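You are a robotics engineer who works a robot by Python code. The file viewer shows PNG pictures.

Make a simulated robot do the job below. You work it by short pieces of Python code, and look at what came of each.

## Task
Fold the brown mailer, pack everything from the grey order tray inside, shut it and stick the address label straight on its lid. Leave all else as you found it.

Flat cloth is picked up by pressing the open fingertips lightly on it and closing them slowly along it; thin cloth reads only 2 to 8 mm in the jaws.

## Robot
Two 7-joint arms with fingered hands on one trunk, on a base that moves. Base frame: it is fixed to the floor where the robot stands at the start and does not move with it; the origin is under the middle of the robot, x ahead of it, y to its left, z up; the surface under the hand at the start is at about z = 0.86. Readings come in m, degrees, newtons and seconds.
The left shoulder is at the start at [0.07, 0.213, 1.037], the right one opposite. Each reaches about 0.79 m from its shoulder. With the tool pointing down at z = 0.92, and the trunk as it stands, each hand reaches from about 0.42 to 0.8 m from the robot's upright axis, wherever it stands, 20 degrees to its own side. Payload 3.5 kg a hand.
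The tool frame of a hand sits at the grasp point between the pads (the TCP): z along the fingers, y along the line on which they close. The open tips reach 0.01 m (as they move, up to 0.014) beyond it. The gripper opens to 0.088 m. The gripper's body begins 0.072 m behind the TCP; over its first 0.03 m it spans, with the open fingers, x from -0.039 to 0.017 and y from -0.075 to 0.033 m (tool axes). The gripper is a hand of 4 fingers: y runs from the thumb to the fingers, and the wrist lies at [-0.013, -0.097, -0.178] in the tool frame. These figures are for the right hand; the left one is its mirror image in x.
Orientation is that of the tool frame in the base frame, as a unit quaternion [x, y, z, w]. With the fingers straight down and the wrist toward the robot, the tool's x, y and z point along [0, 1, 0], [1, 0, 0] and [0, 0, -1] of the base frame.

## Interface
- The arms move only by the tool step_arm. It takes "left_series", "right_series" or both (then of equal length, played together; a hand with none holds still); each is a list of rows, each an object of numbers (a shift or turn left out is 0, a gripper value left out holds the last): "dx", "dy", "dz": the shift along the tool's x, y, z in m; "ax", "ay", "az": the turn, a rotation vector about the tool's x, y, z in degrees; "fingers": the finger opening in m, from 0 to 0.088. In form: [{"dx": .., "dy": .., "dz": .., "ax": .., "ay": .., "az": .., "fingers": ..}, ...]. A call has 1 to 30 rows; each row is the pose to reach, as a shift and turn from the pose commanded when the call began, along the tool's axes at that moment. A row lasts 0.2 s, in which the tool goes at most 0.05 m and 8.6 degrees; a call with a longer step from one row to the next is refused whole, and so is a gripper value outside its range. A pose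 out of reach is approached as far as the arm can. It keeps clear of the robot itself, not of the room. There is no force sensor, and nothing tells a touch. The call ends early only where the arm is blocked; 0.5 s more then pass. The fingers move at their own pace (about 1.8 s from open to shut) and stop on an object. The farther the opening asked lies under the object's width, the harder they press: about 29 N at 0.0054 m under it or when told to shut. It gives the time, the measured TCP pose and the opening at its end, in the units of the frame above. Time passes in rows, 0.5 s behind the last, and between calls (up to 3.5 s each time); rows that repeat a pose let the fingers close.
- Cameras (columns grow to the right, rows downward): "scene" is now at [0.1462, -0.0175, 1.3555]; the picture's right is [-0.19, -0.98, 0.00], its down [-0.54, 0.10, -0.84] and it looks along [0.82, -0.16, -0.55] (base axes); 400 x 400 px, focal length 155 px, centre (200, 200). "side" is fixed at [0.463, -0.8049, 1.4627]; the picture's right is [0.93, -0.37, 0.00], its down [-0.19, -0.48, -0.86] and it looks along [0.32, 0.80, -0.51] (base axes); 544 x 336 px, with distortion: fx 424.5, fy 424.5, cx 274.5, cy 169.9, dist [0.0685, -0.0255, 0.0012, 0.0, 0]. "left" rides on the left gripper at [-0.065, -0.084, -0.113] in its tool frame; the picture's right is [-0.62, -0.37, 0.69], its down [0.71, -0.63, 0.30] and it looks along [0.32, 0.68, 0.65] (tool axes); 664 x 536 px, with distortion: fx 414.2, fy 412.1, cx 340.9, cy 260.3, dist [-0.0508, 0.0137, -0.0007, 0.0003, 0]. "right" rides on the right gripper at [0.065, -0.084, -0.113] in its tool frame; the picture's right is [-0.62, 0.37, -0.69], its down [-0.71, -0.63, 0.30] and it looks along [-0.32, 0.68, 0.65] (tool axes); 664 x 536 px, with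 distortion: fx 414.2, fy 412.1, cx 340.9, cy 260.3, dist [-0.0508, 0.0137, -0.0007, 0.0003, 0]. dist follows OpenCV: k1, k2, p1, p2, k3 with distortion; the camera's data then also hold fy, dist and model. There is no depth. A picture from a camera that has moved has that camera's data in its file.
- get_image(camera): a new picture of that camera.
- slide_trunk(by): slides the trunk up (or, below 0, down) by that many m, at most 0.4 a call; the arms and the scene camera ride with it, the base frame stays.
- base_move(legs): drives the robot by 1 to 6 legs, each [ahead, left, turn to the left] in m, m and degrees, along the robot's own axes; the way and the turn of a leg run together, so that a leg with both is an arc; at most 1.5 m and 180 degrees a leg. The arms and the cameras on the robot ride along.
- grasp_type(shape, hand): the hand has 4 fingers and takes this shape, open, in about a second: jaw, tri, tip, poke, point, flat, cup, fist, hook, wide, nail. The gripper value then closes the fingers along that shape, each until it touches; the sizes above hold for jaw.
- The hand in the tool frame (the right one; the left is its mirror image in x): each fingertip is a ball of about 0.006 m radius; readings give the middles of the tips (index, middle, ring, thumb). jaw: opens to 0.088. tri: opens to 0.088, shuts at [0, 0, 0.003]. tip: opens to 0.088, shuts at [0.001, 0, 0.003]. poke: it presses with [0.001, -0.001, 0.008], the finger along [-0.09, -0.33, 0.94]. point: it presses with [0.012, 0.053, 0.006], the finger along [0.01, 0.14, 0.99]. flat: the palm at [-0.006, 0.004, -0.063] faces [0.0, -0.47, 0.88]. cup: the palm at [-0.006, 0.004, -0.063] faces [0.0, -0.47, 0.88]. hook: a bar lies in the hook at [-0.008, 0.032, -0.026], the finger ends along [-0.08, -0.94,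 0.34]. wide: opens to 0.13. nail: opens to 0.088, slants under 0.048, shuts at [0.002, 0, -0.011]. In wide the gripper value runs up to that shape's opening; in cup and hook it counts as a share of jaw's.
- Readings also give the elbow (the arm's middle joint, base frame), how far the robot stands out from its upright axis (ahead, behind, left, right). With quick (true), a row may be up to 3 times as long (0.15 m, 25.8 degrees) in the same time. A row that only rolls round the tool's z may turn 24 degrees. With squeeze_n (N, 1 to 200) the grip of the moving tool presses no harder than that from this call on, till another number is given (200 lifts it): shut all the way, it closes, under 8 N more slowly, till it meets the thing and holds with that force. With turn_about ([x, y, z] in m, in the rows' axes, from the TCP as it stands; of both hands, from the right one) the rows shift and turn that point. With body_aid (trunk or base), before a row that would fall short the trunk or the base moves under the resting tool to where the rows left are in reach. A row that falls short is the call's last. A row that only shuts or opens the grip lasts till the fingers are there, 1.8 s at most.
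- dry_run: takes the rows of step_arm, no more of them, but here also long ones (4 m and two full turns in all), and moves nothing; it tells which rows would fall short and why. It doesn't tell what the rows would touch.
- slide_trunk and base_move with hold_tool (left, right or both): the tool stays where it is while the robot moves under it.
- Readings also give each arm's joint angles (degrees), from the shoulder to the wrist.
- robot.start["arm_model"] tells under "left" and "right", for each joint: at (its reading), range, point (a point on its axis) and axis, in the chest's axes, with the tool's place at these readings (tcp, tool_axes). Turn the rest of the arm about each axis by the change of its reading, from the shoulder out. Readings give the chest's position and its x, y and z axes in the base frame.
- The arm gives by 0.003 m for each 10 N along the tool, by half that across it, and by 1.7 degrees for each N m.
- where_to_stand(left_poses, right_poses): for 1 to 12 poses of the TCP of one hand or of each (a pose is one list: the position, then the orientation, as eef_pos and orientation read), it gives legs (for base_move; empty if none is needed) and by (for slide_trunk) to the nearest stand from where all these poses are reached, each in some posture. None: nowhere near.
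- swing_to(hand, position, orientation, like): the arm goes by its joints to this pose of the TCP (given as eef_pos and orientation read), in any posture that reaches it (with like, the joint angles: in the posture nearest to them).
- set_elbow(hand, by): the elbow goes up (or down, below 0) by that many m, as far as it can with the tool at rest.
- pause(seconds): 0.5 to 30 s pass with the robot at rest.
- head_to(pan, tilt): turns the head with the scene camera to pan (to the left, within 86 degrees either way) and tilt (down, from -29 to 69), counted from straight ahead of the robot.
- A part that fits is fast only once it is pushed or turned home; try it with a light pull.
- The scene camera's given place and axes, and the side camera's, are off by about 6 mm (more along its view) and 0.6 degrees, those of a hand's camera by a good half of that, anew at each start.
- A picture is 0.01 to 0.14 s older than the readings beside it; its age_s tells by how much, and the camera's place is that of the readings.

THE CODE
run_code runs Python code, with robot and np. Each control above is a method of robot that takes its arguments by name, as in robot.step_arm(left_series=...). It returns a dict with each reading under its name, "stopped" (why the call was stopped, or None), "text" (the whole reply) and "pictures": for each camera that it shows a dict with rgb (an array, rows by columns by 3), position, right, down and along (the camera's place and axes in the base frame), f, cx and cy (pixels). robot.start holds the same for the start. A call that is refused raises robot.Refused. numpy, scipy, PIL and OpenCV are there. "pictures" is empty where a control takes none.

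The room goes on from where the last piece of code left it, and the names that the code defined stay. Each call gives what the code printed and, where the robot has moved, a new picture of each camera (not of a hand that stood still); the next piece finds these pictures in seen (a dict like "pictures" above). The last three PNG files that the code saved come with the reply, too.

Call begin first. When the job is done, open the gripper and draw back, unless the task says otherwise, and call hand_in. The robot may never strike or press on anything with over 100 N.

Request:
begin()

```text
The code runs in /workdir/runs/start0.
clock: 0.0
left_eef_pos: [0.4783, 0.2953, 1.0283]
left_orientation: [0.707, 0.707, -0.001, -0.001]
left_gripper_width: 0.0874
left_shape: jaw
left_fingertips: [[-0.0048, 0.049, 0.0031], [0.0087, 0.0498, 0.0034], [0.0229, 0.0498, -0.0003], [-0.0007, -0.0504, 0.0015]]
left_joint angles: [165.7, -14.0, -39.7, 113.4, -41.2, -20.8, -1.5]
left_elbow: [0.1646, 0.1633, 1.3137]
right_eef_pos: [0.5391, -0.1579, 1.0986]
right_orientation: [0.707, 0.707, 0.0, -0.001]
right_gripper_width: 0.0875
right_shape: jaw
right_fingertips: [[0.0052, 0.0484, 0.0018], [-0.0092, 0.0508, 0.0025], [-0.0237, 0.0502, -0.0007], [0.0001, -0.0496, 0.0011]]
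right_joint angles: [147.9, 24.7, 62.5, 84.9, 73.2, -20.4, -31.4]
right_elbow: [0.2288, -0.315, 1.2651]
trunk travel left (down, up): [-0.6, 0.24]
robot x, y, heading: [0.0026, -0.0011, -0.0]
stands out: [0.603, 0.265, 0.348, 0.389]
chest position: [0.0041, -0.0003, 1.0358]
chest axes: [[1.0, 0.0, -0.0027], [0.0, 1.0, 0.0001], [0.0027, -0.0001, 1.0]]
head pan, tilt: [-10.7, 32.9]
at 0 s; pictures: scene, right, left, side
```

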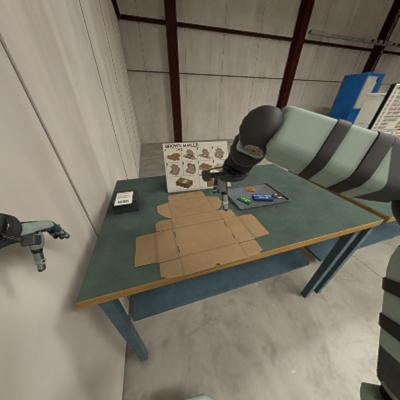

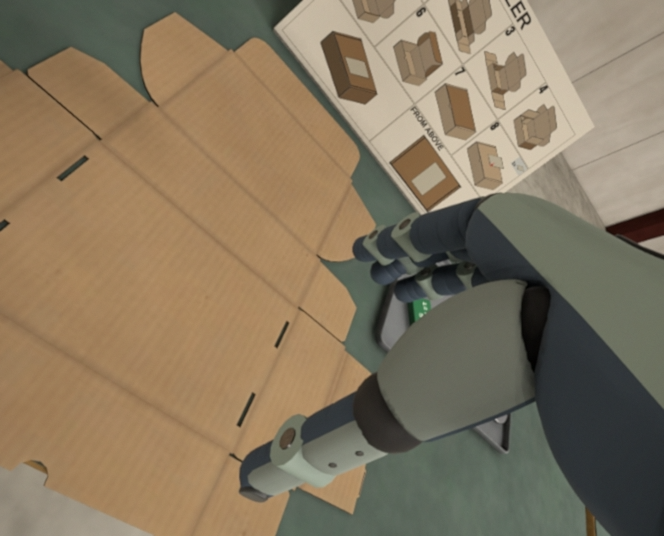

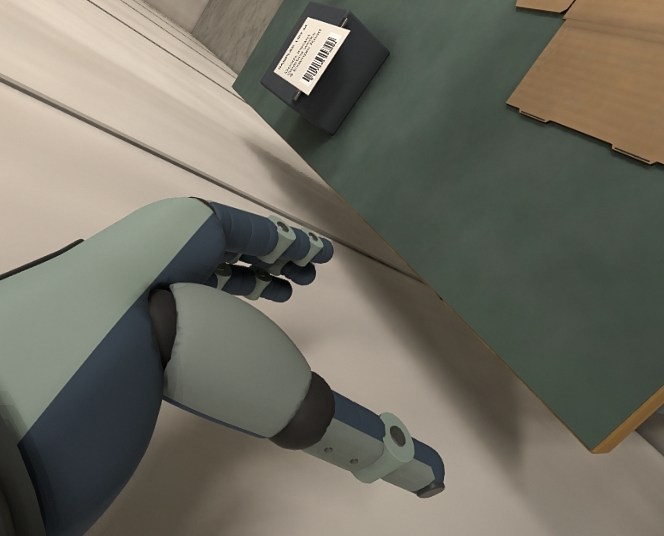

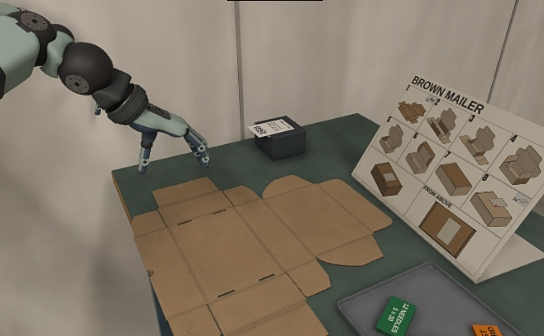

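```python
import numpy as np, cv2, json
from PIL import Image
s=robot.start
for k,v in s.items():
    if k not in('pictures',): print(k, v if k!='text' else '')
for k,p in s['pictures'].items():
    print(k,{a:(b if a!='rgb' else b.shape) for a,b in p.items()})
def up(p,box=None,z=3,name='a.png'):
    im=p['rgb'] if isinstance(p,dict) else p
    if box: im=im[box[1]:box[3],box[0]:box[2]]
    im=cv2.resize(im,None,fx=z,fy=z,interpolation=cv2.INTER_CUBIC)
    Image.fromarray(im).save(name)
up(s['pictures']['scene'],(70,120,400,330),4,'a.png')
up(s['pictures']['side'],None,2.5,'b.png')
up(s['pictures']['right'],(260,0,620,230),4,'c.png')
```

```text
stopped None
text 
clock 0.0
left_eef_pos [0.4783, 0.2953, 1.0283]
left_orientation [0.707, 0.707, -0.001, -0.001]
left_gripper_width 0.0874
left_shape jaw
left_fingertips [[-0.0048, 0.049, 0.0031], [0.0087, 0.0498, 0.0034], [0.0229, 0.0498, -0.0003], [-0.0007, -0.0504, 0.0015]]
left_joint angles [165.7, -14.0, -39.7, 113.4, -41.2, -20.8, -1.5]
left_elbow [0.1646, 0.1633, 1.3137]
right_eef_pos [0.5391, -0.1579, 1.0986]
right_orientation [0.707, 0.707, 0.0, -0.001]
right_gripper_width 0.0875
right_shape jaw
right_fingertips [[0.0052, 0.0484, 0.0018], [-0.0092, 0.0508, 0.0025], [-0.0237, 0.0502, -0.0007], [0.0001, -0.0496, 0.0011]]
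right_joint angles [147.9, 24.7, 62.5, 84.9, 73.2, -20.4, -31.4]
right_elbow [0.2288, -0.315, 1.2651]
trunk travel left (down, up) [-0.6, 0.24]
robot x, y, heading [0.0026, -0.0011, -0.0]
stands out [0.603, 0.265, 0.348, 0.389]
chest position [0.0041, -0.0003, 1.0358]
chest axes [[1.0, 0.0, -0.0027], [0.0, 1.0, 0.0001], [0.0027, -0.0001, 1.0]]
head pan, tilt [-10.7, 32.9]
arm_model {'left': {'at': [165.65, -13.97, -39.69, 113.36, -41.16, -20.77, -1.48], 'range': [[-66.0, 170.0], [-23.0, 147.0], [-147.0, 147.0], [2.0, 144.0], [-84.0, 84.0], [-115.0, 115.0], [-172.0, 172.0]], 'point': [[0.0672, 0.1455, 0.0003], [0.0672, 0.213, 0.0003], [0.0882, 0.1916, 0.0836], [0.1601, 0.1597, 0.2768], [0.3139, 0.3077, 0.2107], [0.3752, 0.3083, 0.1724], [0.4085, 0.3083, 0.1286]], 'axis': [[0.0, -1.0, 0.0001], [-0.9695, 0.0, 0.2452], [-0.2379, 0.2413, -0.9408], [-0.5735, 0.7468, 0.3366], [0.5293, 0.0242, 0.8481], [0.0204, -0.9997, 0.0158], [-0.6054, 0.0003, 0.7959]], 'slides': [False, False, False, False, False, False, False], 'tcp': [0.4729, 0.2956, -0.005], 'tool_axes': [[0.0002, 1.0, -0.0002], [1.0, -0.0002, 0.0045], [0.0045, -0.0002, -1.0]]}, 'right': {'at': [147.92, 24.75, 62.48, 84.93, 73.25, -20.38, -31.38], 'range': [[-66.0, 170.0], [-23.0, 147.0], [-147.0, 147.0], [2.0, 144.0], [-84.0, 84.0], [-115.0, 115.0], [-172.0, 172.0]], 'point': [[0.0672, -0.1453, 0.0004], [0.0672, -0.2128, 0.0004], [0.1097, -0.2499, 0.0686], [0.2259, -0.313, 0.2299], [0.3775, -0.1575, 0.2826], [0.4357, -0.1706, 0.2417], [0.4689, -0.1706, 0.1979]], 'axis': [[0.0, -1.0, 0.0001], [0.8488, 0.0, -0.5287], [0.4802, -0.4185, 0.7709], [-0.6505, 0.4197, 0.6331], [-0.4263, 0.488, -0.7616], [-0.4144, -0.8538, -0.3151], [0.6052, 0.0001, -0.7961]], 'slides': [False, False, False, False, False, False, False], 'tcp': [0.5333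, -0.158, 0.0643], 'tool_axes': [[-0.0001, 1.0, 0.0], [1.0, 0.0001, 0.0043], [0.0043, 0.0, -1.0]]}}
scene {'position': array([ 0.1462, -0.0175,  1.3555]), 'right': array([-1.851e-01, -9.827e-01,  4.000e-04]), 'down': array([-0.5359,  0.1006, -0.8382]), 'along': array([ 0.8237, -0.1554, -0.5453]), 'f': 154.6, 'cx': 200.0, 'cy': 200.0, 'age_s': 0.045, 'rgb': (400, 400, 3)}
right {'position': array([ 0.4557, -0.0931,  1.2102]), 'right': array([ 0.3703, -0.6208,  0.691 ]), 'down': array([-0.6312, -0.7139, -0.3031]), 'along': array([ 0.6815, -0.3239, -0.6563]), 'f': 414.2, 'cx': 340.9, 'cy': 260.3, 'fy': 412.1, 'dist': array([-0.0508,  0.0137, -0.0007,  0.0003,  0.    ]), 'model': 'radial', 'age_s': 0.038, 'rgb': (536, 664, 3)}
left {'position': array([0.3964, 0.2292, 1.1402]), 'right': array([-0.3686, -0.619 , -0.6935]), 'down': array([-0.6304,  0.7148, -0.3028]), 'along': array([ 0.6832,  0.3256, -0.6537]), 'f': 414.2, 'cx': 340.9, 'cy': 260.3, 'fy': 412.1, 'dist': array([-0.0508,  0.0137, -0.0007,  0.0003,  0.    ]), 'model': 'radial', 'age_s': 0.043, 'rgb': (536, 664, 3)}
side {'position': array([ 0.463 , -0.8049,  1.4627]), 'right': array([ 0.9289, -0.3703,  0.    ]), 'down': array([-0.1905, -0.4779, -0.8575]), 'along': array([ 0.3175,  0.7966, -0.5144]), 'f': 424.5, 'cx': 274.5, 'cy': 169.9, 'fy': 424.5, 'dist': array([ 0.0685, -0.0255,  0.0012,  0.    ,  0.    ]), 'model': 'radial', 'age_s': 0.115, 'rgb': (336, 544, 3)}
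at 0 s; pictures: a.png, b.png, c.png
```

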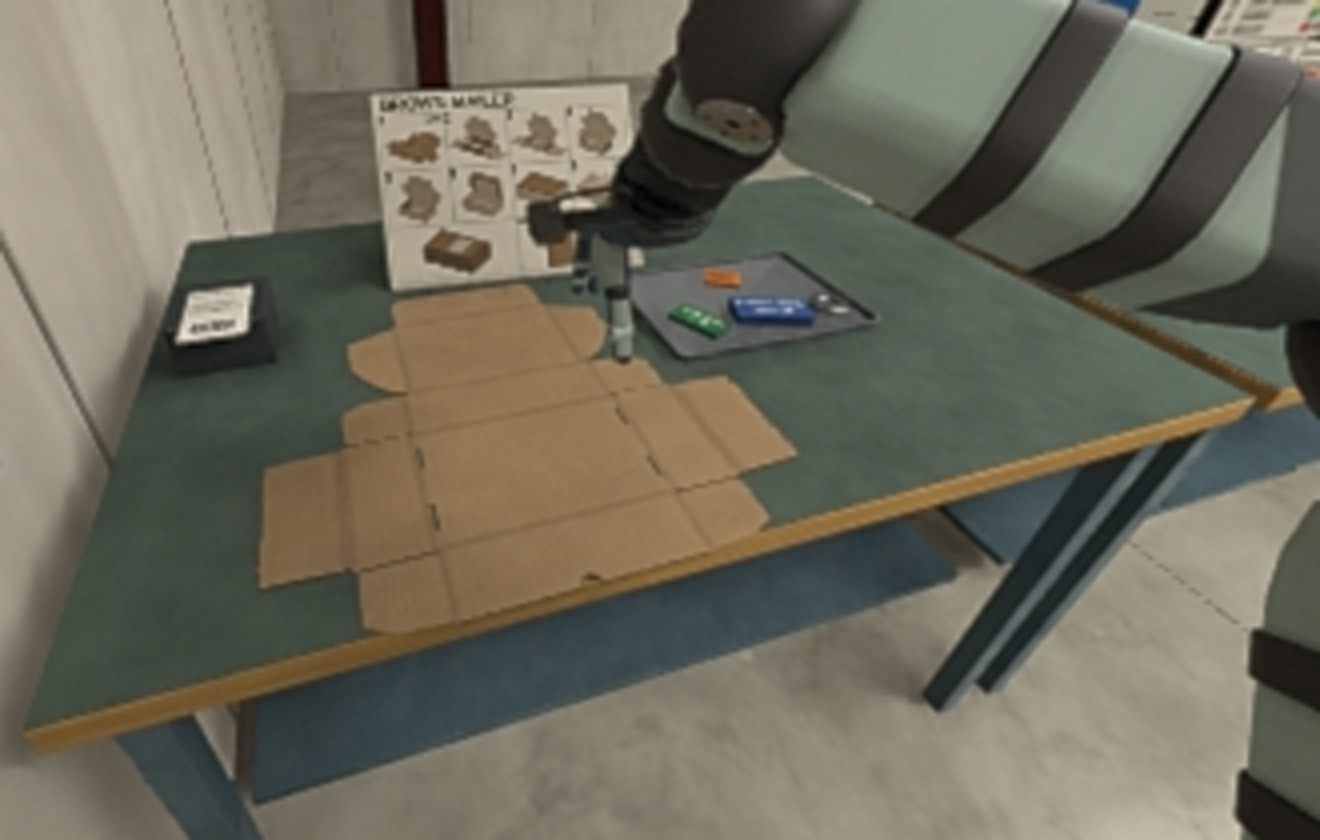

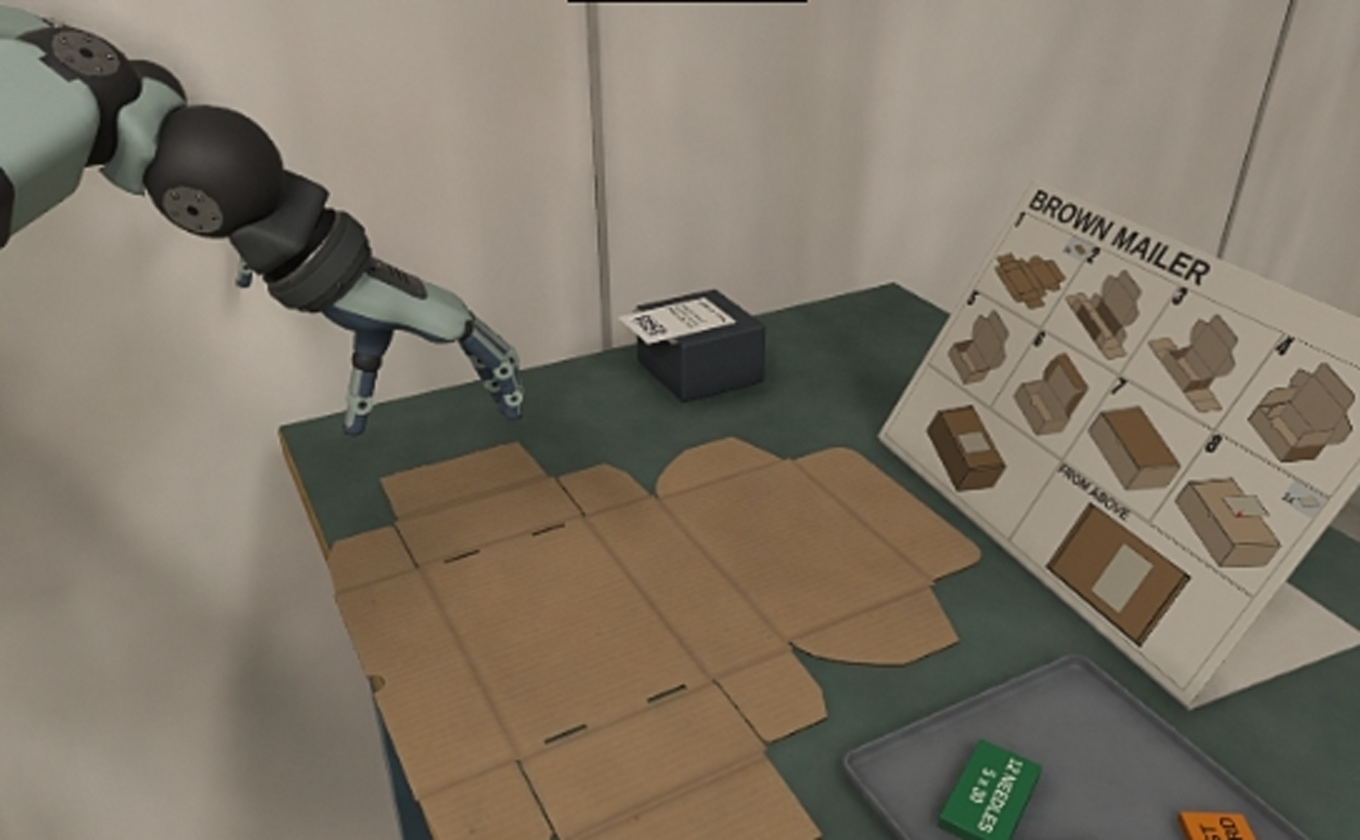

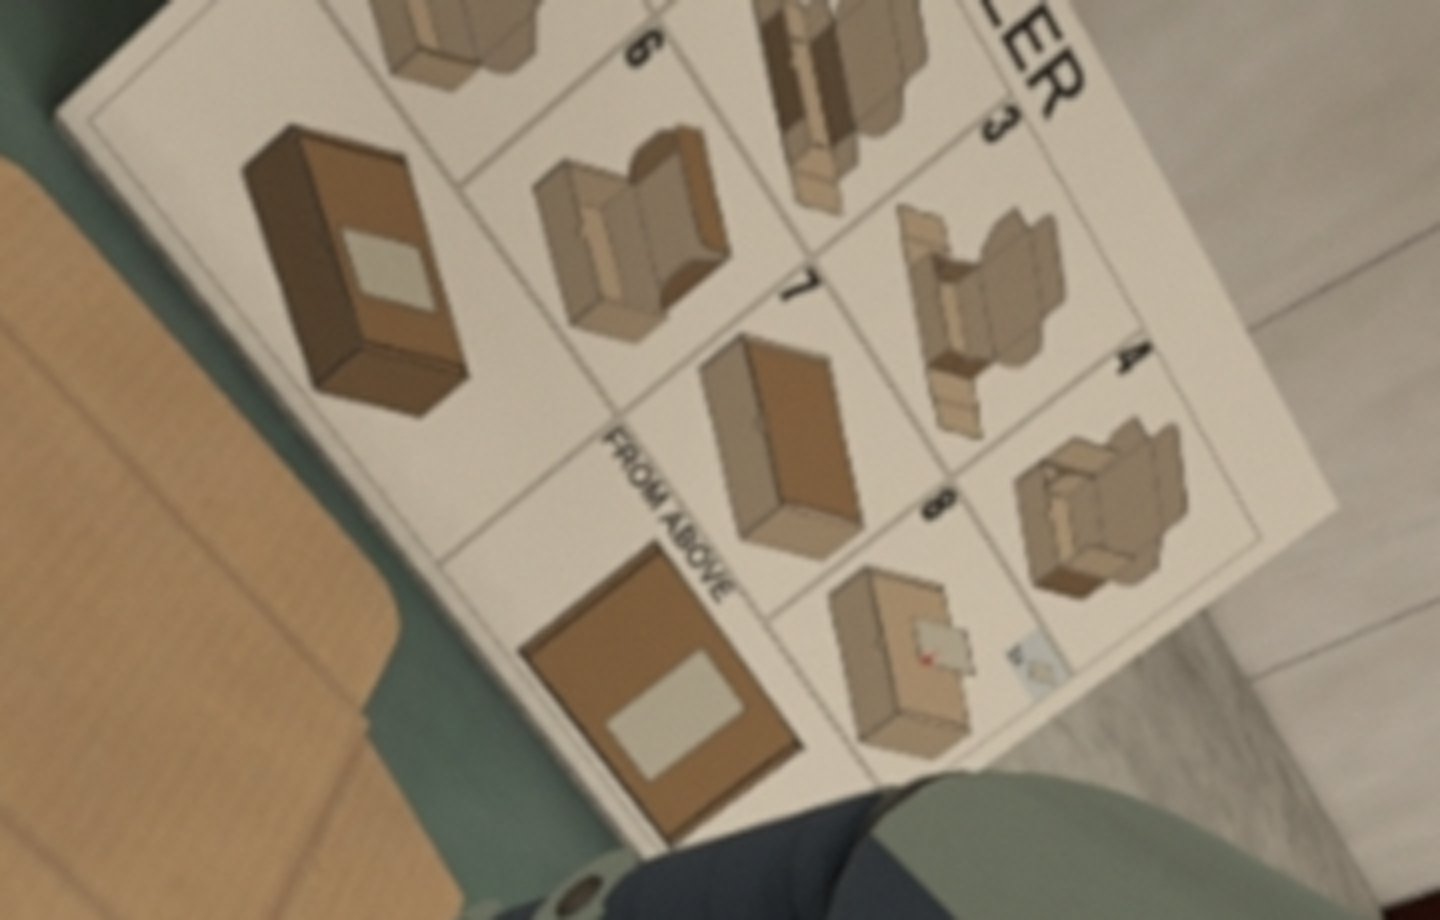

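```python
import time
from scipy.spatial.transform import Rotation as Rot
np.set_printoptions(precision=4,suppress=True,linewidth=150)
def camK(p):
    K=np.array([[p['f'],0,p['cx']],[0,p.get('fy',p['f']),p['cy']],[0,0,1.]])
    d=np.array(p.get('dist',np.zeros(5)),float)
    R=np.array([p['right'],p['down'],p['along']],float)
    u,_,vt=np.linalg.svd(R);R=u@vt
    return K,d,R,np.array(p['position'],float)
def proj(p,X):
    K,d,R,c=camK(p);X=np.asarray(X,float);sh=X.shape[:-1]
    Y=(X.reshape(-1,3)-c)@R.T
    x=Y[:,0]/Y[:,2];y=Y[:,1]/Y[:,2];r2=x*x+y*y
    f=1+d[0]*r2+d[1]*r2*r2+d[4]*r2**3
    xd=x*f+2*d[2]*x*y+d[3]*(r2+2*x*x);yd=y*f+d[2]*(r2+2*y*y)+2*d[3]*x*y
    uv=np.stack([K[0,0]*xd+K[0,2],K[1,1]*yd+K[1,2]],-1)
    uv[(Y[:,2]<=0.005)|(r2>(6 if not d.any() else 1.6))]=-1e4
    return uv.reshape(sh+(2,))
def ray(p,uv):
    K,d,R,c=camK(p)
    n=cv2.undistortPoints(np.array([[uv]],float),K,d)[0,0]
    v=R.T@np.array([n[0],n[1],1]);return c,v/np.linalg.norm(v)
def onz(p,uv,z):
    c,v=ray(p,uv);return c+v*(z-c[2])/v[2]
def tri(*obs):
    A=np.zeros((3,3));b=np.zeros(3);rs=[]
    for p,uv in obs:
        c,v=ray(p,uv);M=np.eye(3)-np.outer(v,v);A+=M;b+=M@c;rs.append((c,M))
    X=np.linalg.solve(A,b);return X,[round(float(np.linalg.norm(M@(X-c))),4) for c,M in rs]
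def ortho(p,z,xr,yr,res=0.001,name=None,grid=0.05):
    xs=np.arange(xr[1],xr[0],-res);ys=np.arange(yr[1],yr[0],-res)
    X=np.stack([np.repeat(xs[:,None],len(ys),1),np.repeat(ys[None],len(xs),0),np.full((len(xs),len(ys)),z)],-1)
    uv=(proj(p,X)-0.5).astype(np.float32)
    im=cv2.remap(p['rgb'],uv[...,0],uv[...,1],cv2.INTER_CUBIC)
    if grid:
        o=im.copy()
        for x in np.arange(np.ceil(xr[0]/grid)*grid,xr[1],grid):
            r=int(round((xr[1]-x)/res));cv2.line(o,(0,r),(im.shape[1],r),(0,255,255),1);cv2.putText(im,'%.2f'%x,(2,r-2),0,0.4,(255,255,0),1);cv2.putText(o,'%.2f'%x,(2,r-2),0,0.4,(255,255,0),1)
        for y in np.arange(np.ceil(yr[0]/grid)*grid,yr[1],grid):
            c=int(round((yr[1]-y)/res));cv2.line(o,(c,0),(c,im.shape[0]),(0,255,255),1);cv2.putText(im,'%.2f'%y,(c+2,12),0,0.4,(255,255,0),1);cv2.putText(o,'%.2f'%y,(c+2,12),0,0.4,(255,255,0),1)
        im=cv2.addWeighted(im,0.75,o,0.25,0)
    if name: Image.fromarray(im).save(name)
    return im
P0=s['pictures']
# slots seen in side and right
print(tri((P0['side'],(185,222.5)),(P0['right'],(-2,230))))
print(tri((P0['side'],(219.5,211.5)),(P0['right'],(73,168))))
print(tri((P0['side'],(266.5,277.5)),(P0['right'],(282,334))))
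print(tri((P0['side'],(226.5,293.5)),(P0['right'],(246,409))))
ortho(P0['scene'],0.86,(0.35,1.15),(-0.75,0.5),0.001,'a.png');
ortho(P0['side'],0.86,(0.35,1.15),(-0.5,0.5),0.001,'b.png');
ortho(P0['right'],0.86,(0.35,1.15),(-0.5,0.5),0.001,'c.png');
```

```text
(array([ 0.5638, -0.0223,  0.8703]), [0.0063, 0.0063])
(array([ 0.6425, -0.0124,  0.8699]), [0.0023, 0.0023])
(array([ 0.671 , -0.2469,  0.8675]), [0.0026, 0.0026])
(array([ 0.589 , -0.2564,  0.8665]), [0.0022, 0.0022])
at 0 s; pictures: a.png, b.png, c.png
```

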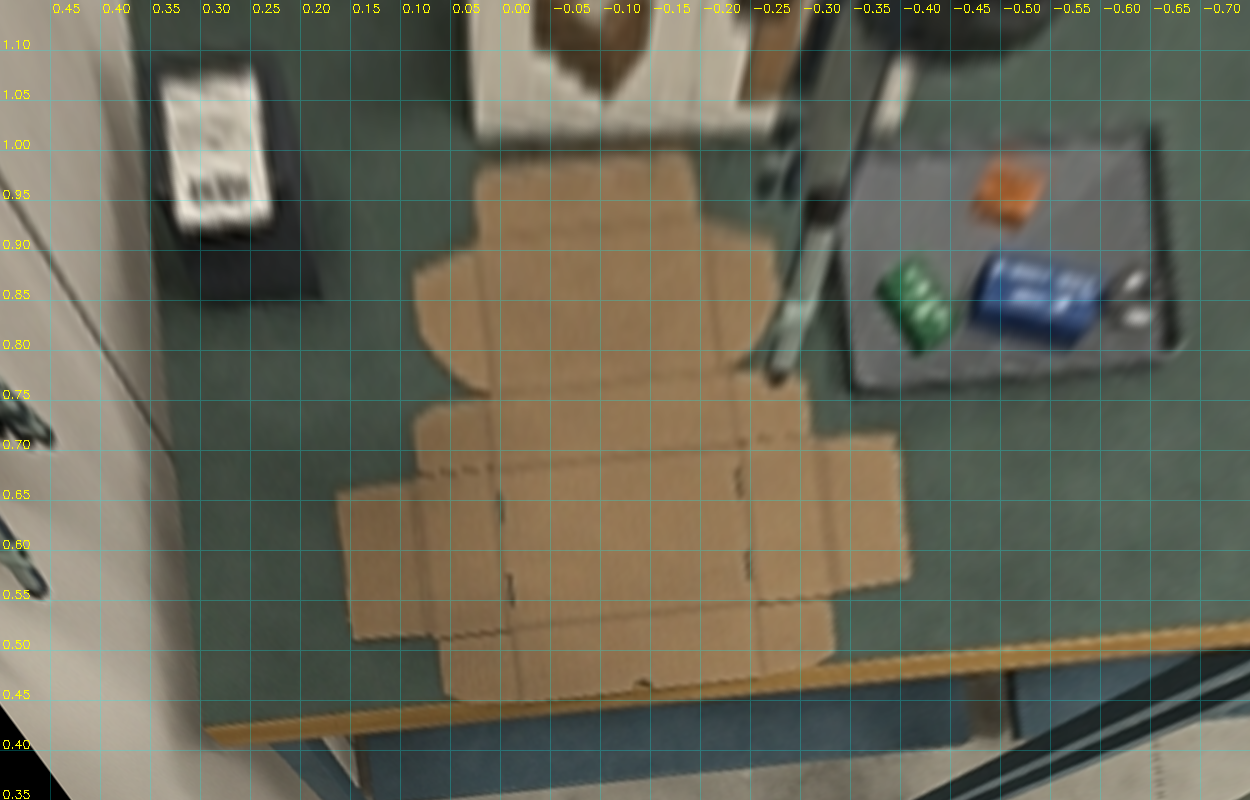

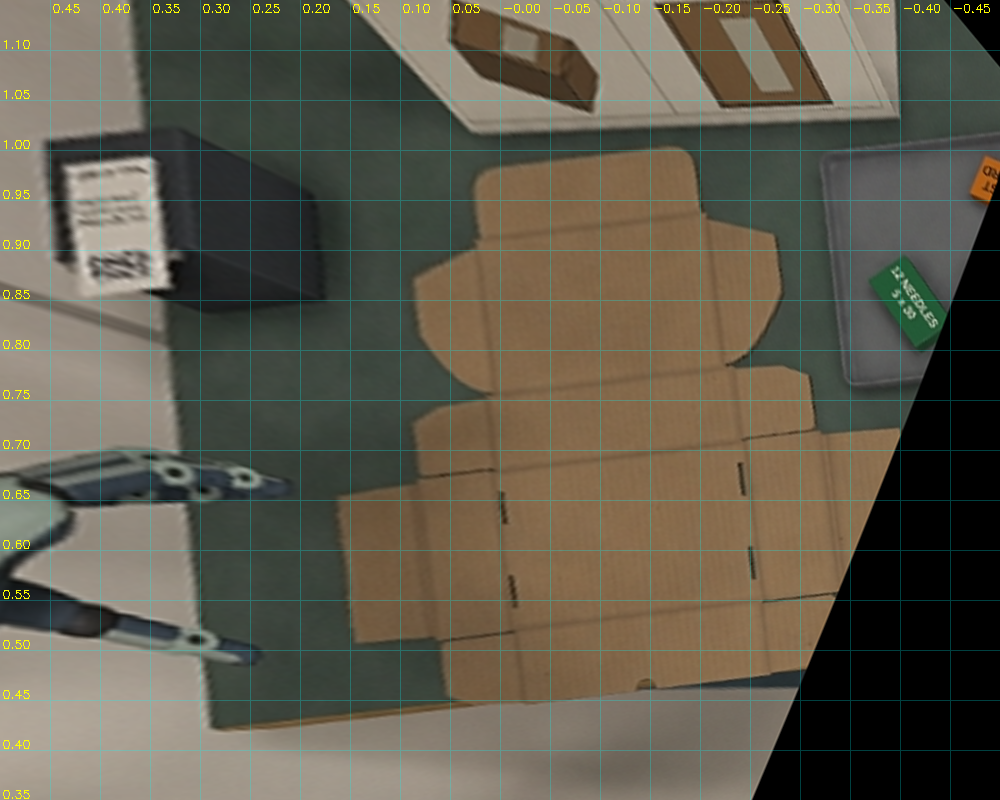

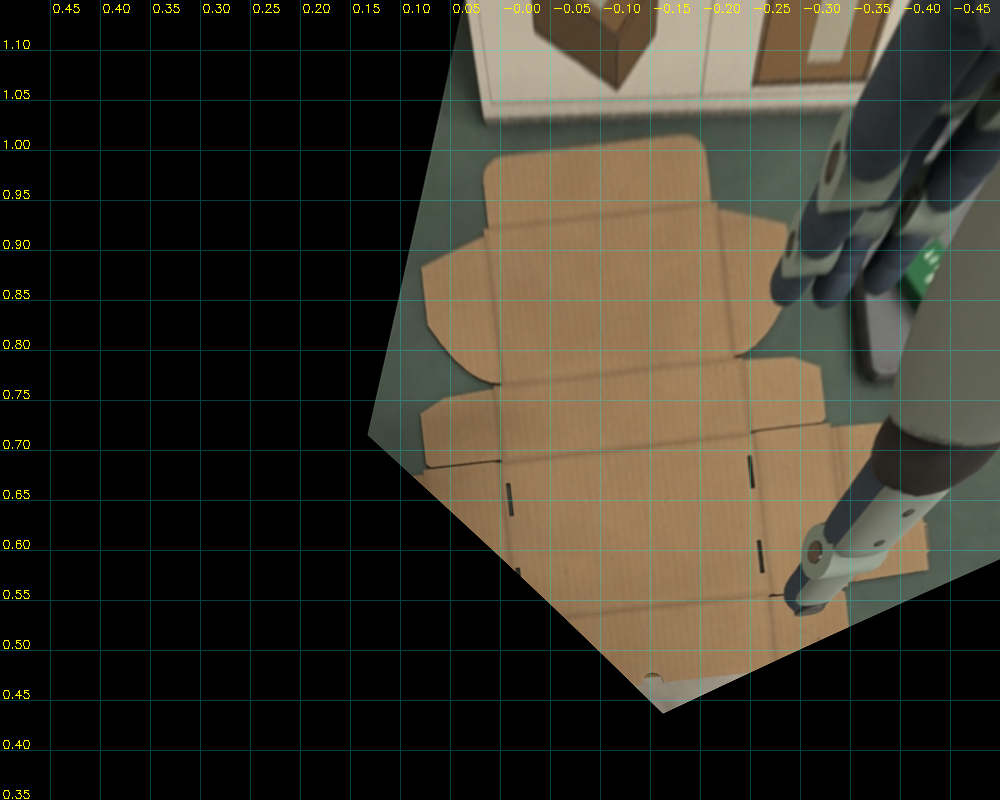

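```python
print('wall foot',onz(P0['scene'],(123,398),0),onz(P0['scene'],(126,350),0),onz(P0['scene'],(140,145),0))
ST={'r':robot.start}
CMD={}
def rd(h,r=None):
    r=r or ST['r']
    return np.array(r[h+'_eef_pos'],float),Rot.from_quat(r[h+'_orientation'])
def sync(h=None):
    for k in (['left','right'] if h is None else [h]): CMD[k]=rd(k)
sync()
def note(r,quiet=False):
    ST['r']=r
    if r.get('stopped'): print('STOPPED:',r['stopped'])
    return r
def show(h=None):
    r=ST['r']
    for k in (['left','right'] if h is None else [h]):
        p,R=rd(k);c,Rc=CMD[k]
        print(k,'p',p,'err',(p-c)*1000,'ang',np.round(np.degrees((R*Rc.inv()).as_rotvec()),1),'w',r[k+'_gripper_width'],r[k+'_shape'],'q',r[k+'_joint angles'])
r=note(robot.slide_trunk(by=0.2));print(r['text']);sync()
```

```text
wall foot [0.3384 0.3701 0.    ] [0.5376 0.3941 0.    ] [6.1013 1.0253 0.    ]
clock: 3.0
left_eef_pos: [0.4793, 0.2942, 1.229]
left_orientation: [0.707, 0.707, -0.001, -0.001]
left_gripper_width: 0.0874
left_shape: jaw
left_fingertips: [[-0.0048, 0.049, 0.0031], [0.0087, 0.0498, 0.0034], [0.0229, 0.0498, -0.0003], [-0.0007, -0.0504, 0.0015]]
left_joint angles: [165.7, -13.9, -39.6, 113.3, -41.0, -20.9, -1.5]
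left_elbow: [0.1619, 0.1598, 1.5139]
right_eef_pos: [0.5395, -0.1576, 1.2972]
right_orientation: [0.707, 0.707, -0.001, -0.001]
right_gripper_width: 0.0875
right_shape: jaw
right_fingertips: [[0.0052, 0.0484, 0.0018], [-0.0092, 0.0508, 0.0025], [-0.0237, 0.0502, -0.0007], [0.0001, -0.0496, 0.0011]]
right_joint angles: [147.8, 24.7, 62.7, 84.7, 73.5, -20.4, -31.6]
right_elbow: [0.23, -0.3106, 1.4656]
trunk travel left (down, up): [-0.8, 0.04]
robot x, y, heading: [0.0026, -0.0011, -0.0]
stands out: [0.604, 0.265, 0.348, 0.389]
chest position: [0.0043, -0.0006, 1.2353]
chest axes: [[1.0, 0.0, -0.0031], [0.0, 1.0, 0.0002], [0.0031, -0.0002, 1.0]]
head pan, tilt: [-10.7, 32.9]
at 3 s; pictures: scene, right, left, side
```

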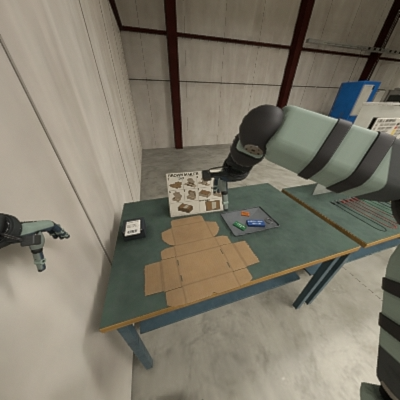

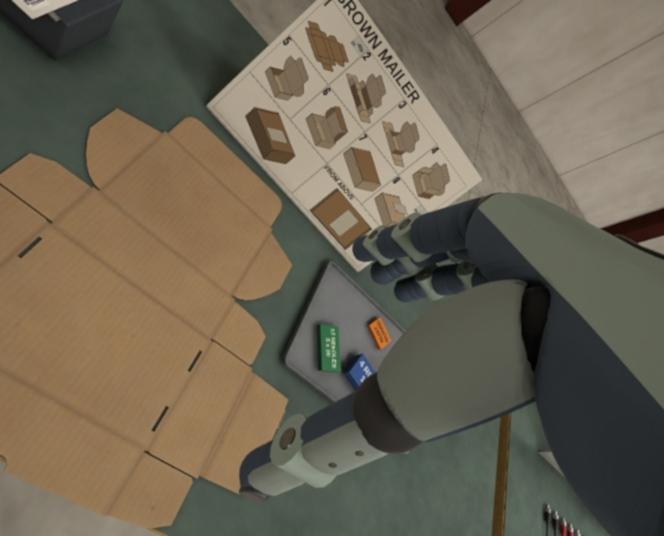

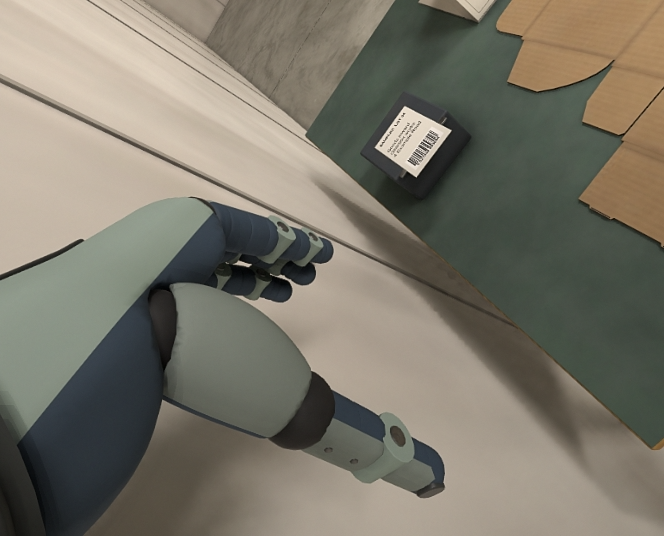

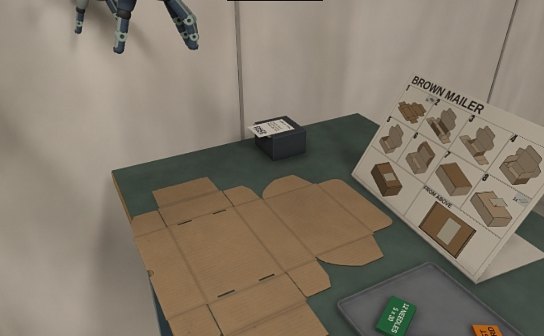

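```python
from scipy.spatial.transform import Slerp
def rows_for(h,poses,f=None):
    p0,R0=CMD[h];out=[]
    for i,(p,R) in enumerate(poses):
        d=R0.inv().apply(np.array(p)-p0);a=np.degrees((R0.inv()*R).as_rotvec())
        row=dict(dx=float(d[0]),dy=float(d[1]),dz=float(d[2]),ax=float(a[0]),ay=float(a[1]),az=float(a[2]))
        if f is not None and f[i] is not None: row['fingers']=float(f[i])
        out.append(row)
    return out
def nsteps(a,b,v,w):
    return max(1,int(np.ceil(max(np.linalg.norm(np.array(b[0])-a[0])/v,np.degrees((b[1]*a[1].inv()).magnitude())/w)-1e-9)))
def interp(a,b,n):
    sl=Slerp([0,1],Rot.concatenate([a[1],b[1]]))
    return [(np.array(a[0])+(np.array(b[0])-a[0])*k/n,sl(k/n)) for k in range(1,n+1)]
def play(L=None,R=None,fl=None,fr=None,**kw):
    n=len(L or R)
    if fl is not None and np.isscalar(fl): fl=[fl]*n
    if fr is not None and np.isscalar(fr): fr=[fr]*n
    for i in range(0,n,30):
        a={}
        if L: a['left_series']=rows_for('left',L[i:i+30],fl[i:i+30] if fl is not None else None)
        if R: a['right_series']=rows_for('right',R[i:i+30],fr[i:i+30] if fr is not None else None)
        r=note(robot.step_arm(**a,**kw))
        if L: CMD['left']=(np.array(L[i:i+30][-1][0]),L[i:i+30][-1][1])
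        if R: CMD['right']=(np.array(R[i:i+30][-1][0]),R[i:i+30][-1][1])
        extra=[l for l in r['text'].split('\n') if not any(l.startswith(k) for k in('clock','left_','right_','trunk travel','robot x','stands out','chest','head pan'))]
        if extra: print('TEXT:',extra)
        if r.get('stopped'):
            if L: sync('left')
            if R: sync('right')
            return False
    return True
def go(left=None,right=None,v=0.03,w=6,fl=None,fr=None,**kw):
    # left/right: pose (p,R) or list of poses (way points)
    if left is not None and not isinstance(left,list): left=[left]
    if right is not None and not isinstance(right,list): right=[right]
    m=len(left or right);L=[];Rr=[];cl=CMD['left'];cr=CMD['right']
    for k in range(m):
        n=max(nsteps(cl,left[k],v,w) if left else 1,nsteps(cr,right[k],v,w) if right else 1)
        if left: L+=interp(cl,left[k],n);cl=left[k]
        if right: Rr+=interp(cr,right[k],n);cr=right[k]
    return play(L or None,Rr or None,fl,fr,**kw)
D=Rot.from_matrix(np.array([[0,1,0],[1,0,0],[0,0,-1.]]).T)
go(left=(np.array([0.46,0.18,1.2]),D),right=(np.array([0.46,-0.2,1.2]),D));show()
print(ST['r']['text'])
```

```text
TEXT: ["left hand out of reach, approached as far as the arm can: row 3 (row 3: the arm would meet the robot's body; short by 0.023 m and 0.0 degrees)", "left joints allow a turn about the tool's z of: [100.0, 0.0]", "right joints allow a turn about the tool's z of: [80.0, -160.0]"]
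left p [0.4691 0.2498 1.2179] err [ 9.1 69.8 17.9] ang [0.  0.2 0. ] w 0.0874 jaw q [168.9, -19.8, -33.5, 119.1, -39.1, -18.0, 2.6]
right p [ 0.4901 -0.1835  1.2417] err [30.1 16.5 41.7] ang [0.1 0.1 0. ] w 0.0875 jaw q [151.1, 37.0, 60.8, 109.0, 70.5, -13.5, -20.6]
clock: 4.8
left_eef_pos: [0.4691, 0.2498, 1.2179]
left_orientation: [0.707, 0.707, -0.001, -0.001]
left_gripper_width: 0.0874
left_shape: jaw
left_fingertips: [[-0.0048, 0.049, 0.0031], [0.0087, 0.0498, 0.0034], [0.0229, 0.0498, -0.0003], [-0.0007, -0.0504, 0.0015]]
left_joint angles: [168.9, -19.8, -33.5, 119.1, -39.1, -18.0, 2.6]
left_elbow: [0.1483, 0.1275, 1.5107]
left hand out of reach, approached as far as the arm can: row 3 (row 3: the arm would meet the robot's body; short by 0.023 m and 0.0 degrees)
right_eef_pos: [0.4901, -0.1835, 1.2417]
right_orientation: [0.707, 0.707, 0.0, -0.001]
right_gripper_width: 0.0875
right_shape: jaw
right_fingertips: [[0.0052, 0.0484, 0.0018], [-0.0092, 0.0508, 0.0025], [-0.0237, 0.0502, -0.0007], [0.0001, -0.0496, 0.0011]]
right_joint angles: [151.1, 37.0, 60.8, 109.0, 70.5, -13.5, -20.6]
right_elbow: [0.203, -0.3702, 1.4518]
left joints allow a turn about the tool's z of: [100.0, 0.0]
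right joints allow a turn about the tool's z of: [80.0, -160.0]
trunk travel left (down, up): [-0.8, 0.04]
robot x, y, heading: [0.0026, -0.0011, -0.0]
stands out: [0.554, 0.265, 0.307, 0.443]
chest position: [0.003, -0.001, 1.2366]
chest axes: [[1.0, 0.0, -0.0023], [0.0, 1.0, 0.0004], [0.0023, -0.0004, 1.0]]
head pan, tilt: [-10.7, 32.9]
at 5 s; pictures: scene, right, left, side
```

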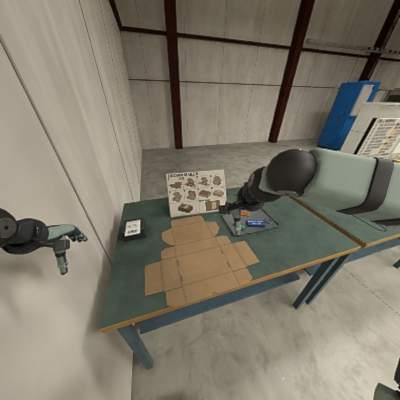

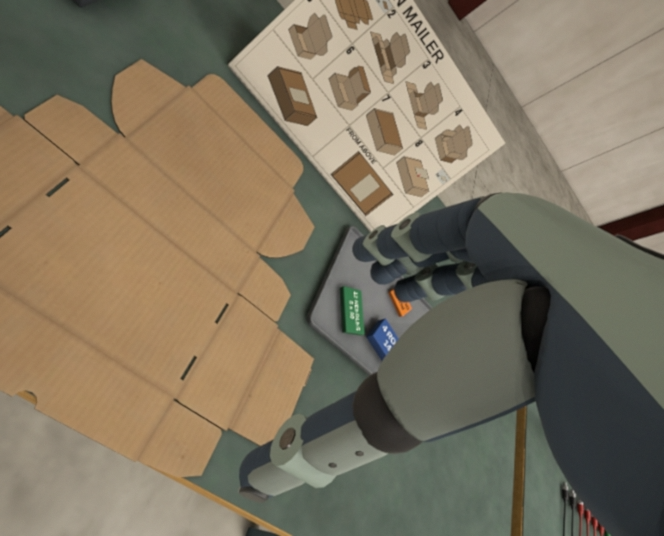

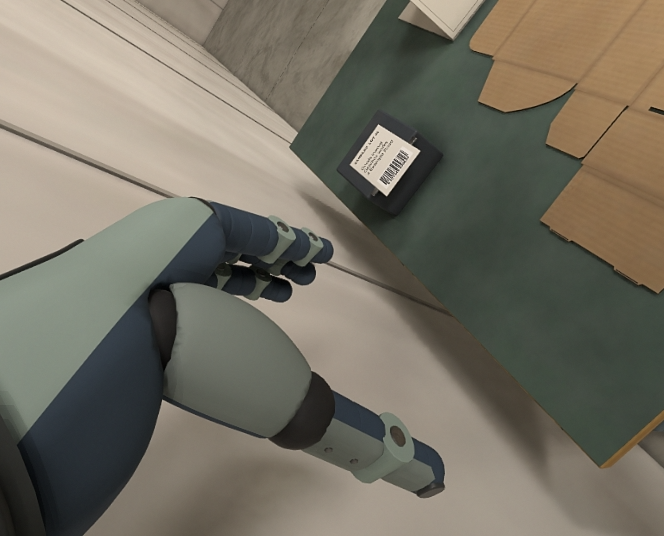

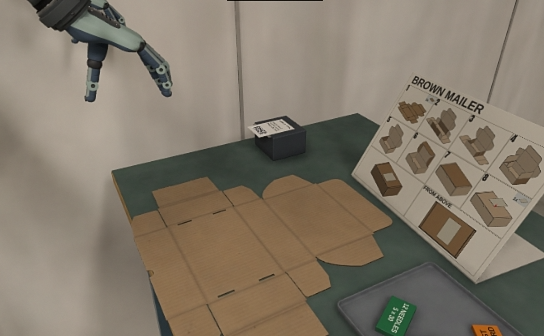

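```python
def play(L=None,R=None,fl=None,fr=None,**kw):
    n=len(L or R)
    if fl is not None and np.isscalar(fl): fl=[fl]*n
    if fr is not None and np.isscalar(fr): fr=[fr]*n
    for i in range(0,n,30):
        a={}
        if L: a['left_series']=rows_for('left',L[i:i+30],fl[i:i+30] if fl is not None else None)
        if R: a['right_series']=rows_for('right',R[i:i+30],fr[i:i+30] if fr is not None else None)
        r=note(robot.step_arm(**a,**kw))
        if L: CMD['left']=(np.array(L[i:i+30][-1][0]),L[i:i+30][-1][1])
        if R: CMD['right']=(np.array(R[i:i+30][-1][0]),R[i:i+30][-1][1])
        extra=[l for l in r['text'].split('\n') if not any(l.startswith(k) for k in('clock','left_','right_','trunk travel','robot x','stands out','chest','head pan'))]
        if extra: print('TEXT:',extra)
        if r.get('stopped') or any('out of reach' in l for l in extra):
            if L: sync('left')
            if R: sync('right')
            raise RuntimeError('move cut short')
    return True
r=note(robot.base_move(legs=[[0.0,-0.22,0],[0.07,0,6.3]]));print(r['text']);sync()
r=note(robot.head_to(pan=0,tilt=50))
AM=robot.start['arm_model']
def fk(h,q,full=False):
    m=AM[h];T=np.eye(4);pts=[];axs=[]
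    for i in range(7):
        a=np.array(m['axis'][i],float);a/=np.linalg.norm(a);p=np.array(m['point'][i])
        pts.append(T[:3,:3]@p+T[:3,3]);axs.append(T[:3,:3]@a)
        Rm=Rot.from_rotvec(a*np.radians(q[i]-m['at'][i])).as_matrix()
        A=np.eye(4);A[:3,:3]=Rm;A[:3,3]=p-Rm@p;T=T@A
    p=T[:3,:3]@np.array(m['tcp'])+T[:3,3];Rm=T[:3,:3]@np.array(m['tool_axes']).T
    return (p,Rm,np.array(pts),np.array(axs)) if full else (p,Rm)
def chest():
    r=ST['r'];return np.array(r['chest position']),np.array(r['chest axes']).T
for h in('left','right'):
    p,Rm,pts,axs=fk(h,ST['r'][h+'_joint angles'],True);c,C=chest()
    print(h,C@p+c,rd(h)[0],C@pts[3]+c,ST['r'][h+'_elbow'])
    p,Rm,pts,axs=fk(h,[0]*7,True);print(pts,axs,p,Rm)
```

```text
clock: 7.9
left_eef_pos: [0.5118, 0.0827, 1.2154]
left_orientation: [0.666, 0.746, -0.002, -0.002]
left_gripper_width: 0.0874
left_shape: jaw
left_fingertips: [[-0.0048, 0.049, 0.0031], [0.0087, 0.0498, 0.0034], [0.0229, 0.0498, -0.0003], [-0.0007, -0.0504, 0.0015]]
left_joint angles: [169.1, -19.9, -33.5, 119.2, -39.1, -17.9, 2.6]
left_elbow: [0.2004, -0.0737, 1.512]
right_eef_pos: [0.5805, -0.3459, 1.2412]
right_orientation: [0.667, 0.745, -0.001, -0.001]
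right_gripper_width: 0.0875
right_shape: jaw
right_fingertips: [[0.0052, 0.0484, 0.0018], [-0.0092, 0.0508, 0.0025], [-0.0237, 0.0502, -0.0007], [0.0001, -0.0496, 0.0011]]
right_joint angles: [151.2, 37.1, 60.9, 109.1, 70.6, -13.5, -20.6]
right_elbow: [0.3147, -0.5651, 1.4484]
trunk travel left (down, up): [-0.8, 0.04]
robot x, y, heading: [0.0706, -0.2163, 6.6]
stands out: [0.557, 0.265, 0.306, 0.444]
chest position: [0.075, -0.2188, 1.2366]
chest axes: [[0.9937, 0.1119, -0.0049], [-0.1119, 0.9937, 0.0004], [0.0049, 0.0002, 1.0]]
head pan, tilt: [-10.7, 32.9]
left [0.5054 0.083  1.2181] [0.5096 0.0828 1.2162] [ 0.203  -0.0736  1.5096] [0.2004, -0.0737, 1.512]
[[ 0.0672  0.1455  0.0003]
 [ 0.0672  0.213   0.0003]
 [ 0.0675  0.213  -0.0882]
 [ 0.0391  0.2129 -0.2949]
 [ 0.0686  0.2129 -0.5164]
 [ 0.0688  0.2129 -0.5887]
 [ 0.0689  0.2129 -0.6437]] [[ 0.     -1.      0.0001]
 [ 1.     -0.      0.0027]
 [-0.0028  0.0001  1.    ]
 [-0.0001  1.     -0.0001]
 [ 1.      0.0001  0.0027]
 [ 0.0001 -1.     -0.    ]
 [-0.0027  0.0001  1.    ]] [ 0.0397  0.2002 -0.7891] [[-0.0001  0.8003 -0.5996]
 [ 1.      0.     -0.0001]
 [-0.     -0.5996 -0.8003]]
right [ 0.5745 -0.3456  1.2422] [ 0.5781 -0.3463  1.2404] [ 0.3136 -0.5624  1.4491] [0.3141, -0.5612, 1.4497]
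[[ 0.0672 -0.1453  0.0004]
 [ 0.0672 -0.2128  0.0004]
 [ 0.0674 -0.2129 -0.0881]
 [ 0.0391 -0.2128 -0.2947]
 [ 0.0686 -0.2128 -0.5162]
 [ 0.0688 -0.2128 -0.5886]
 [ 0.0689 -0.2128 -0.6435]] [[ 0.     -1.      0.0001]
 [-1.      0.0001 -0.0028]
 [ 0.0028 -0.     -1.    ]
 [-0.      1.     -0.    ]
 [-1.     -0.0001 -0.0028]
 [ 0.0001 -1.     -0.    ]
 [ 0.0027  0.     -1.    ]] [ 0.0397 -0.2002 -0.7889] [[-0.      0.8003 -0.5996]
 [ 1.      0.     -0.    ]
 [-0.     -0.5996 -0.8003]]
at 9 s; pictures: scene, right, left, side
```

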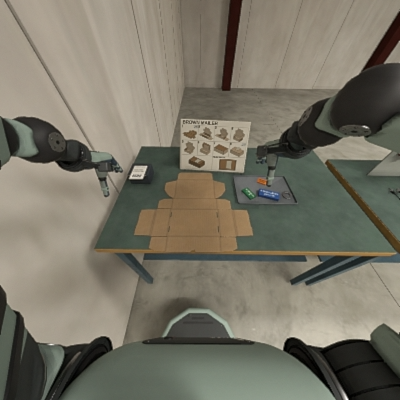

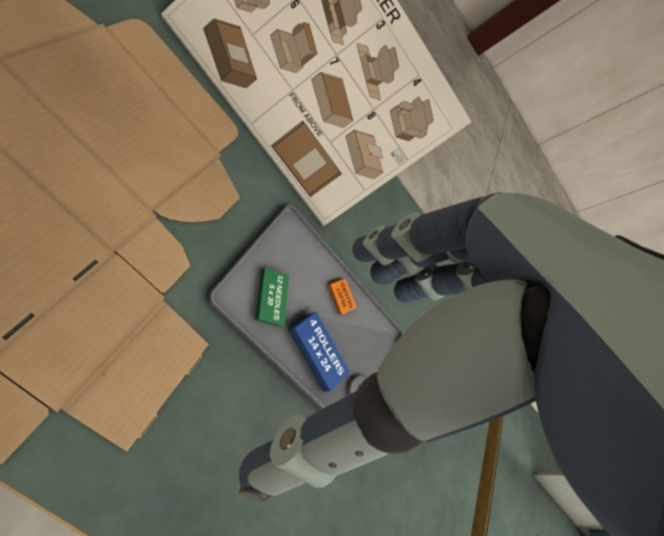

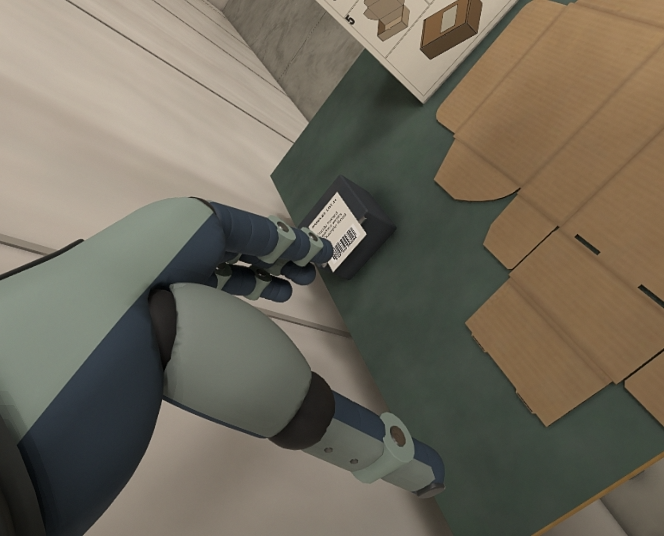

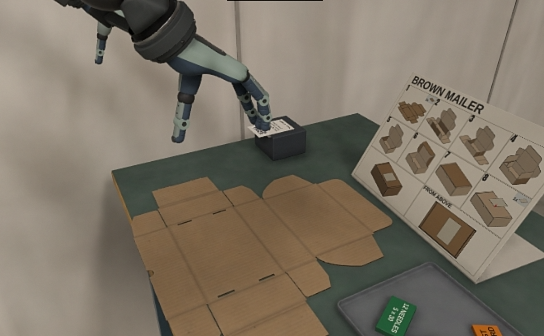

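```python
from scipy.optimize import least_squares
TH=np.radians(6.5)
RT=Rot.from_euler('z',TH)
def W(u,v,z): return RT.apply([u,v,z])
def U(p): return RT.inv().apply(p)
def ori(yaw=0,pitch=0,roll=0,spin=0):
    # yaw about vertical; pitch>0: fingers swing forward (away from wrist); roll about the hand's forward axis; spin about tool z
    return RT*Rot.from_euler('z',yaw,degrees=True)*Rot.from_euler('x',roll,degrees=True)*Rot.from_euler('y',-pitch,degrees=True)*D*Rot.from_euler('z',spin,degrees=True)
def ik(h,p,R,q0=None,ch=None,wq=0.002,marg=4):
    c,C=ch or chest();pt=C.T@(np.array(p)-c);Rt=C.T@R.as_matrix()
    rg=np.array(AM[h]['range']);lo=rg[:,0]+marg;hi=rg[:,1]-marg;lo[1]=max(lo[1],0)
    q0=np.clip(np.array(q0 if q0 is not None else ST['r'][h+'_joint angles'],float),lo+.01,hi-.01)
    def f(q):
        pp,Rm=fk(h,q)
        return np.r_[(pp-pt)*10,Rot.from_matrix(Rm@Rt.T).as_rotvec()*2,wq*np.radians(q-q0)*10]
    o=least_squares(f,q0,bounds=(lo,hi),x_scale=50,max_nfev=60)
    pp,Rm,pts,_=fk(h,o.x,True)
    return o.x,np.linalg.norm(pp-pt),np.degrees(Rot.from_matrix(Rm@Rt.T).magnitude()),U(C@pts[3]+c)
QN={'left':[40,35,0,80,0,0,0],'right':[40,35,0,80,0,0,0]}
r=note(robot.pause(seconds=1));sync();show()
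for h,v in(('left',-0.03),('right',-0.38)):
    for z in (1.08,0.9):
        q,e,a,el=ik(h,W(0.58,v,z),ori(),QN[h]);print(h,np.round(q),round(e,4),round(a,1),el)
print(U(chest()[0]))
```

```text
left p [0.5077 0.0825 1.2185] err [0. 0. 0.] ang [0. 0. 0.] w 0.0874 jaw q [168.9, -19.8, -33.4, 119.1, -39.1, -17.9, 2.7]
right p [ 0.577  -0.3464  1.2422] err [0. 0. 0.] ang [0. 0. 0.] w 0.0875 jaw q [151.1, 37.0, 60.8, 108.9, 70.5, -13.5, -20.7]
left [147.  18.  19. 113.  24.   3.  -9.] 0.0 0.0 [0.2928 0.0689 1.4597]
left [117.  15.  16. 105.  15.  24. -11.] 0.0 0.0 [0.3827 0.0553 1.3439]
right [144.  15.  27. 112.  30.   3.  -4.] 0.0 0.0 [ 0.304  -0.5015  1.4553]
right [116.  11.  22. 104.  21.  25.  -6.] 0.0 0.0 [ 0.3887 -0.482   1.3387]
[ 0.0468 -0.2248  1.2369]
at 10 s; pictures: scene, side
```

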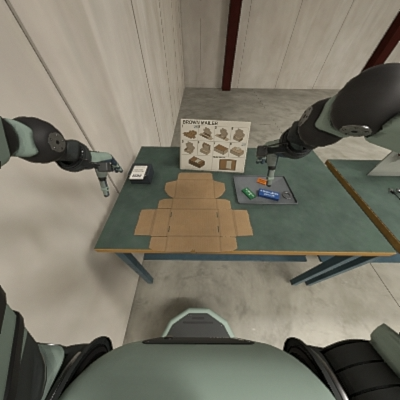

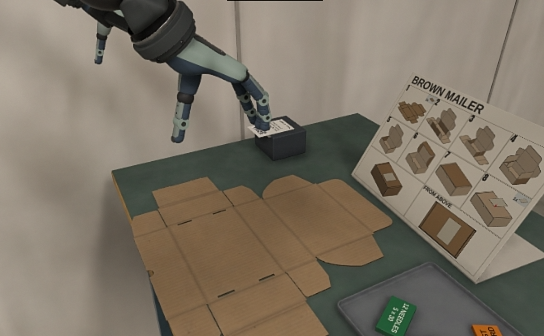

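```python
VIEWS=[]
def snap(cam,keep=True):
    r=robot.get_image(camera=cam);p=r['pictures'][cam]
    if 'left_eef_pos' in r: ST['r']=r
    p=dict(p);p['cam']=cam
    if cam in('left','right'): p['tool']=rd(cam)
    if keep: VIEWS.append(p)
    return p
def P(u,v,z,yaw=0,pitch=0,roll=0,spin=0): return (W(u,v,z),ori(yaw,pitch,roll,spin))
def show(h=None):
    r=ST['r']
    for k in (['left','right'] if h is None else [h]):
        p,R=rd(k);c,Rc=CMD[k]
        print(k,'uvz',U(p),'err mm',np.round(U(p-c)*1000,1),'ang',np.round(U(np.degrees((R*Rc.inv()).as_rotvec())),1),'w',r[k+'_gripper_width'],r[k+'_shape'],'q',np.round(r[k+'_joint angles']).astype(int),'elb',np.round(U(r[k+'_elbow']),2))
go(left=[P(0.58,0.02,1.16),P(0.72,-0.05,1.08,-50,10)],right=[P(0.6,-0.42,1.18),P(0.72,-0.62,1.03,0,0)]);show()
a=snap('left');b=snap('right')
print(robot.get_image(camera='side').keys())
```

```text
TEXT: ["left joints allow a turn about the tool's z of: [10.0, -140.0]", "right joints allow a turn about the tool's z of: [50.0, -30.0]"]
left uvz [ 0.7244 -0.0492  1.078 ] err mm [ 4.4  0.8 -2. ] ang [-0.2 -0.1 -0.2] w 0.0874 jaw q [114   9 -13  49 -54 -23 -21] elb [0.39 0.04 1.33]
right uvz [ 0.7221 -0.6176  1.0284] err mm [ 2.1  2.4 -1.6] ang [ 0.   0.2 -0.2] w 0.0875 jaw q [110  38  42  54  33 -18 -58] elb [ 0.35 -0.6   1.3 ]
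dict_keys(['stopped', 'text', 'taken', 'pictures'])
at 14 s; pictures: scene, right, left, side
```

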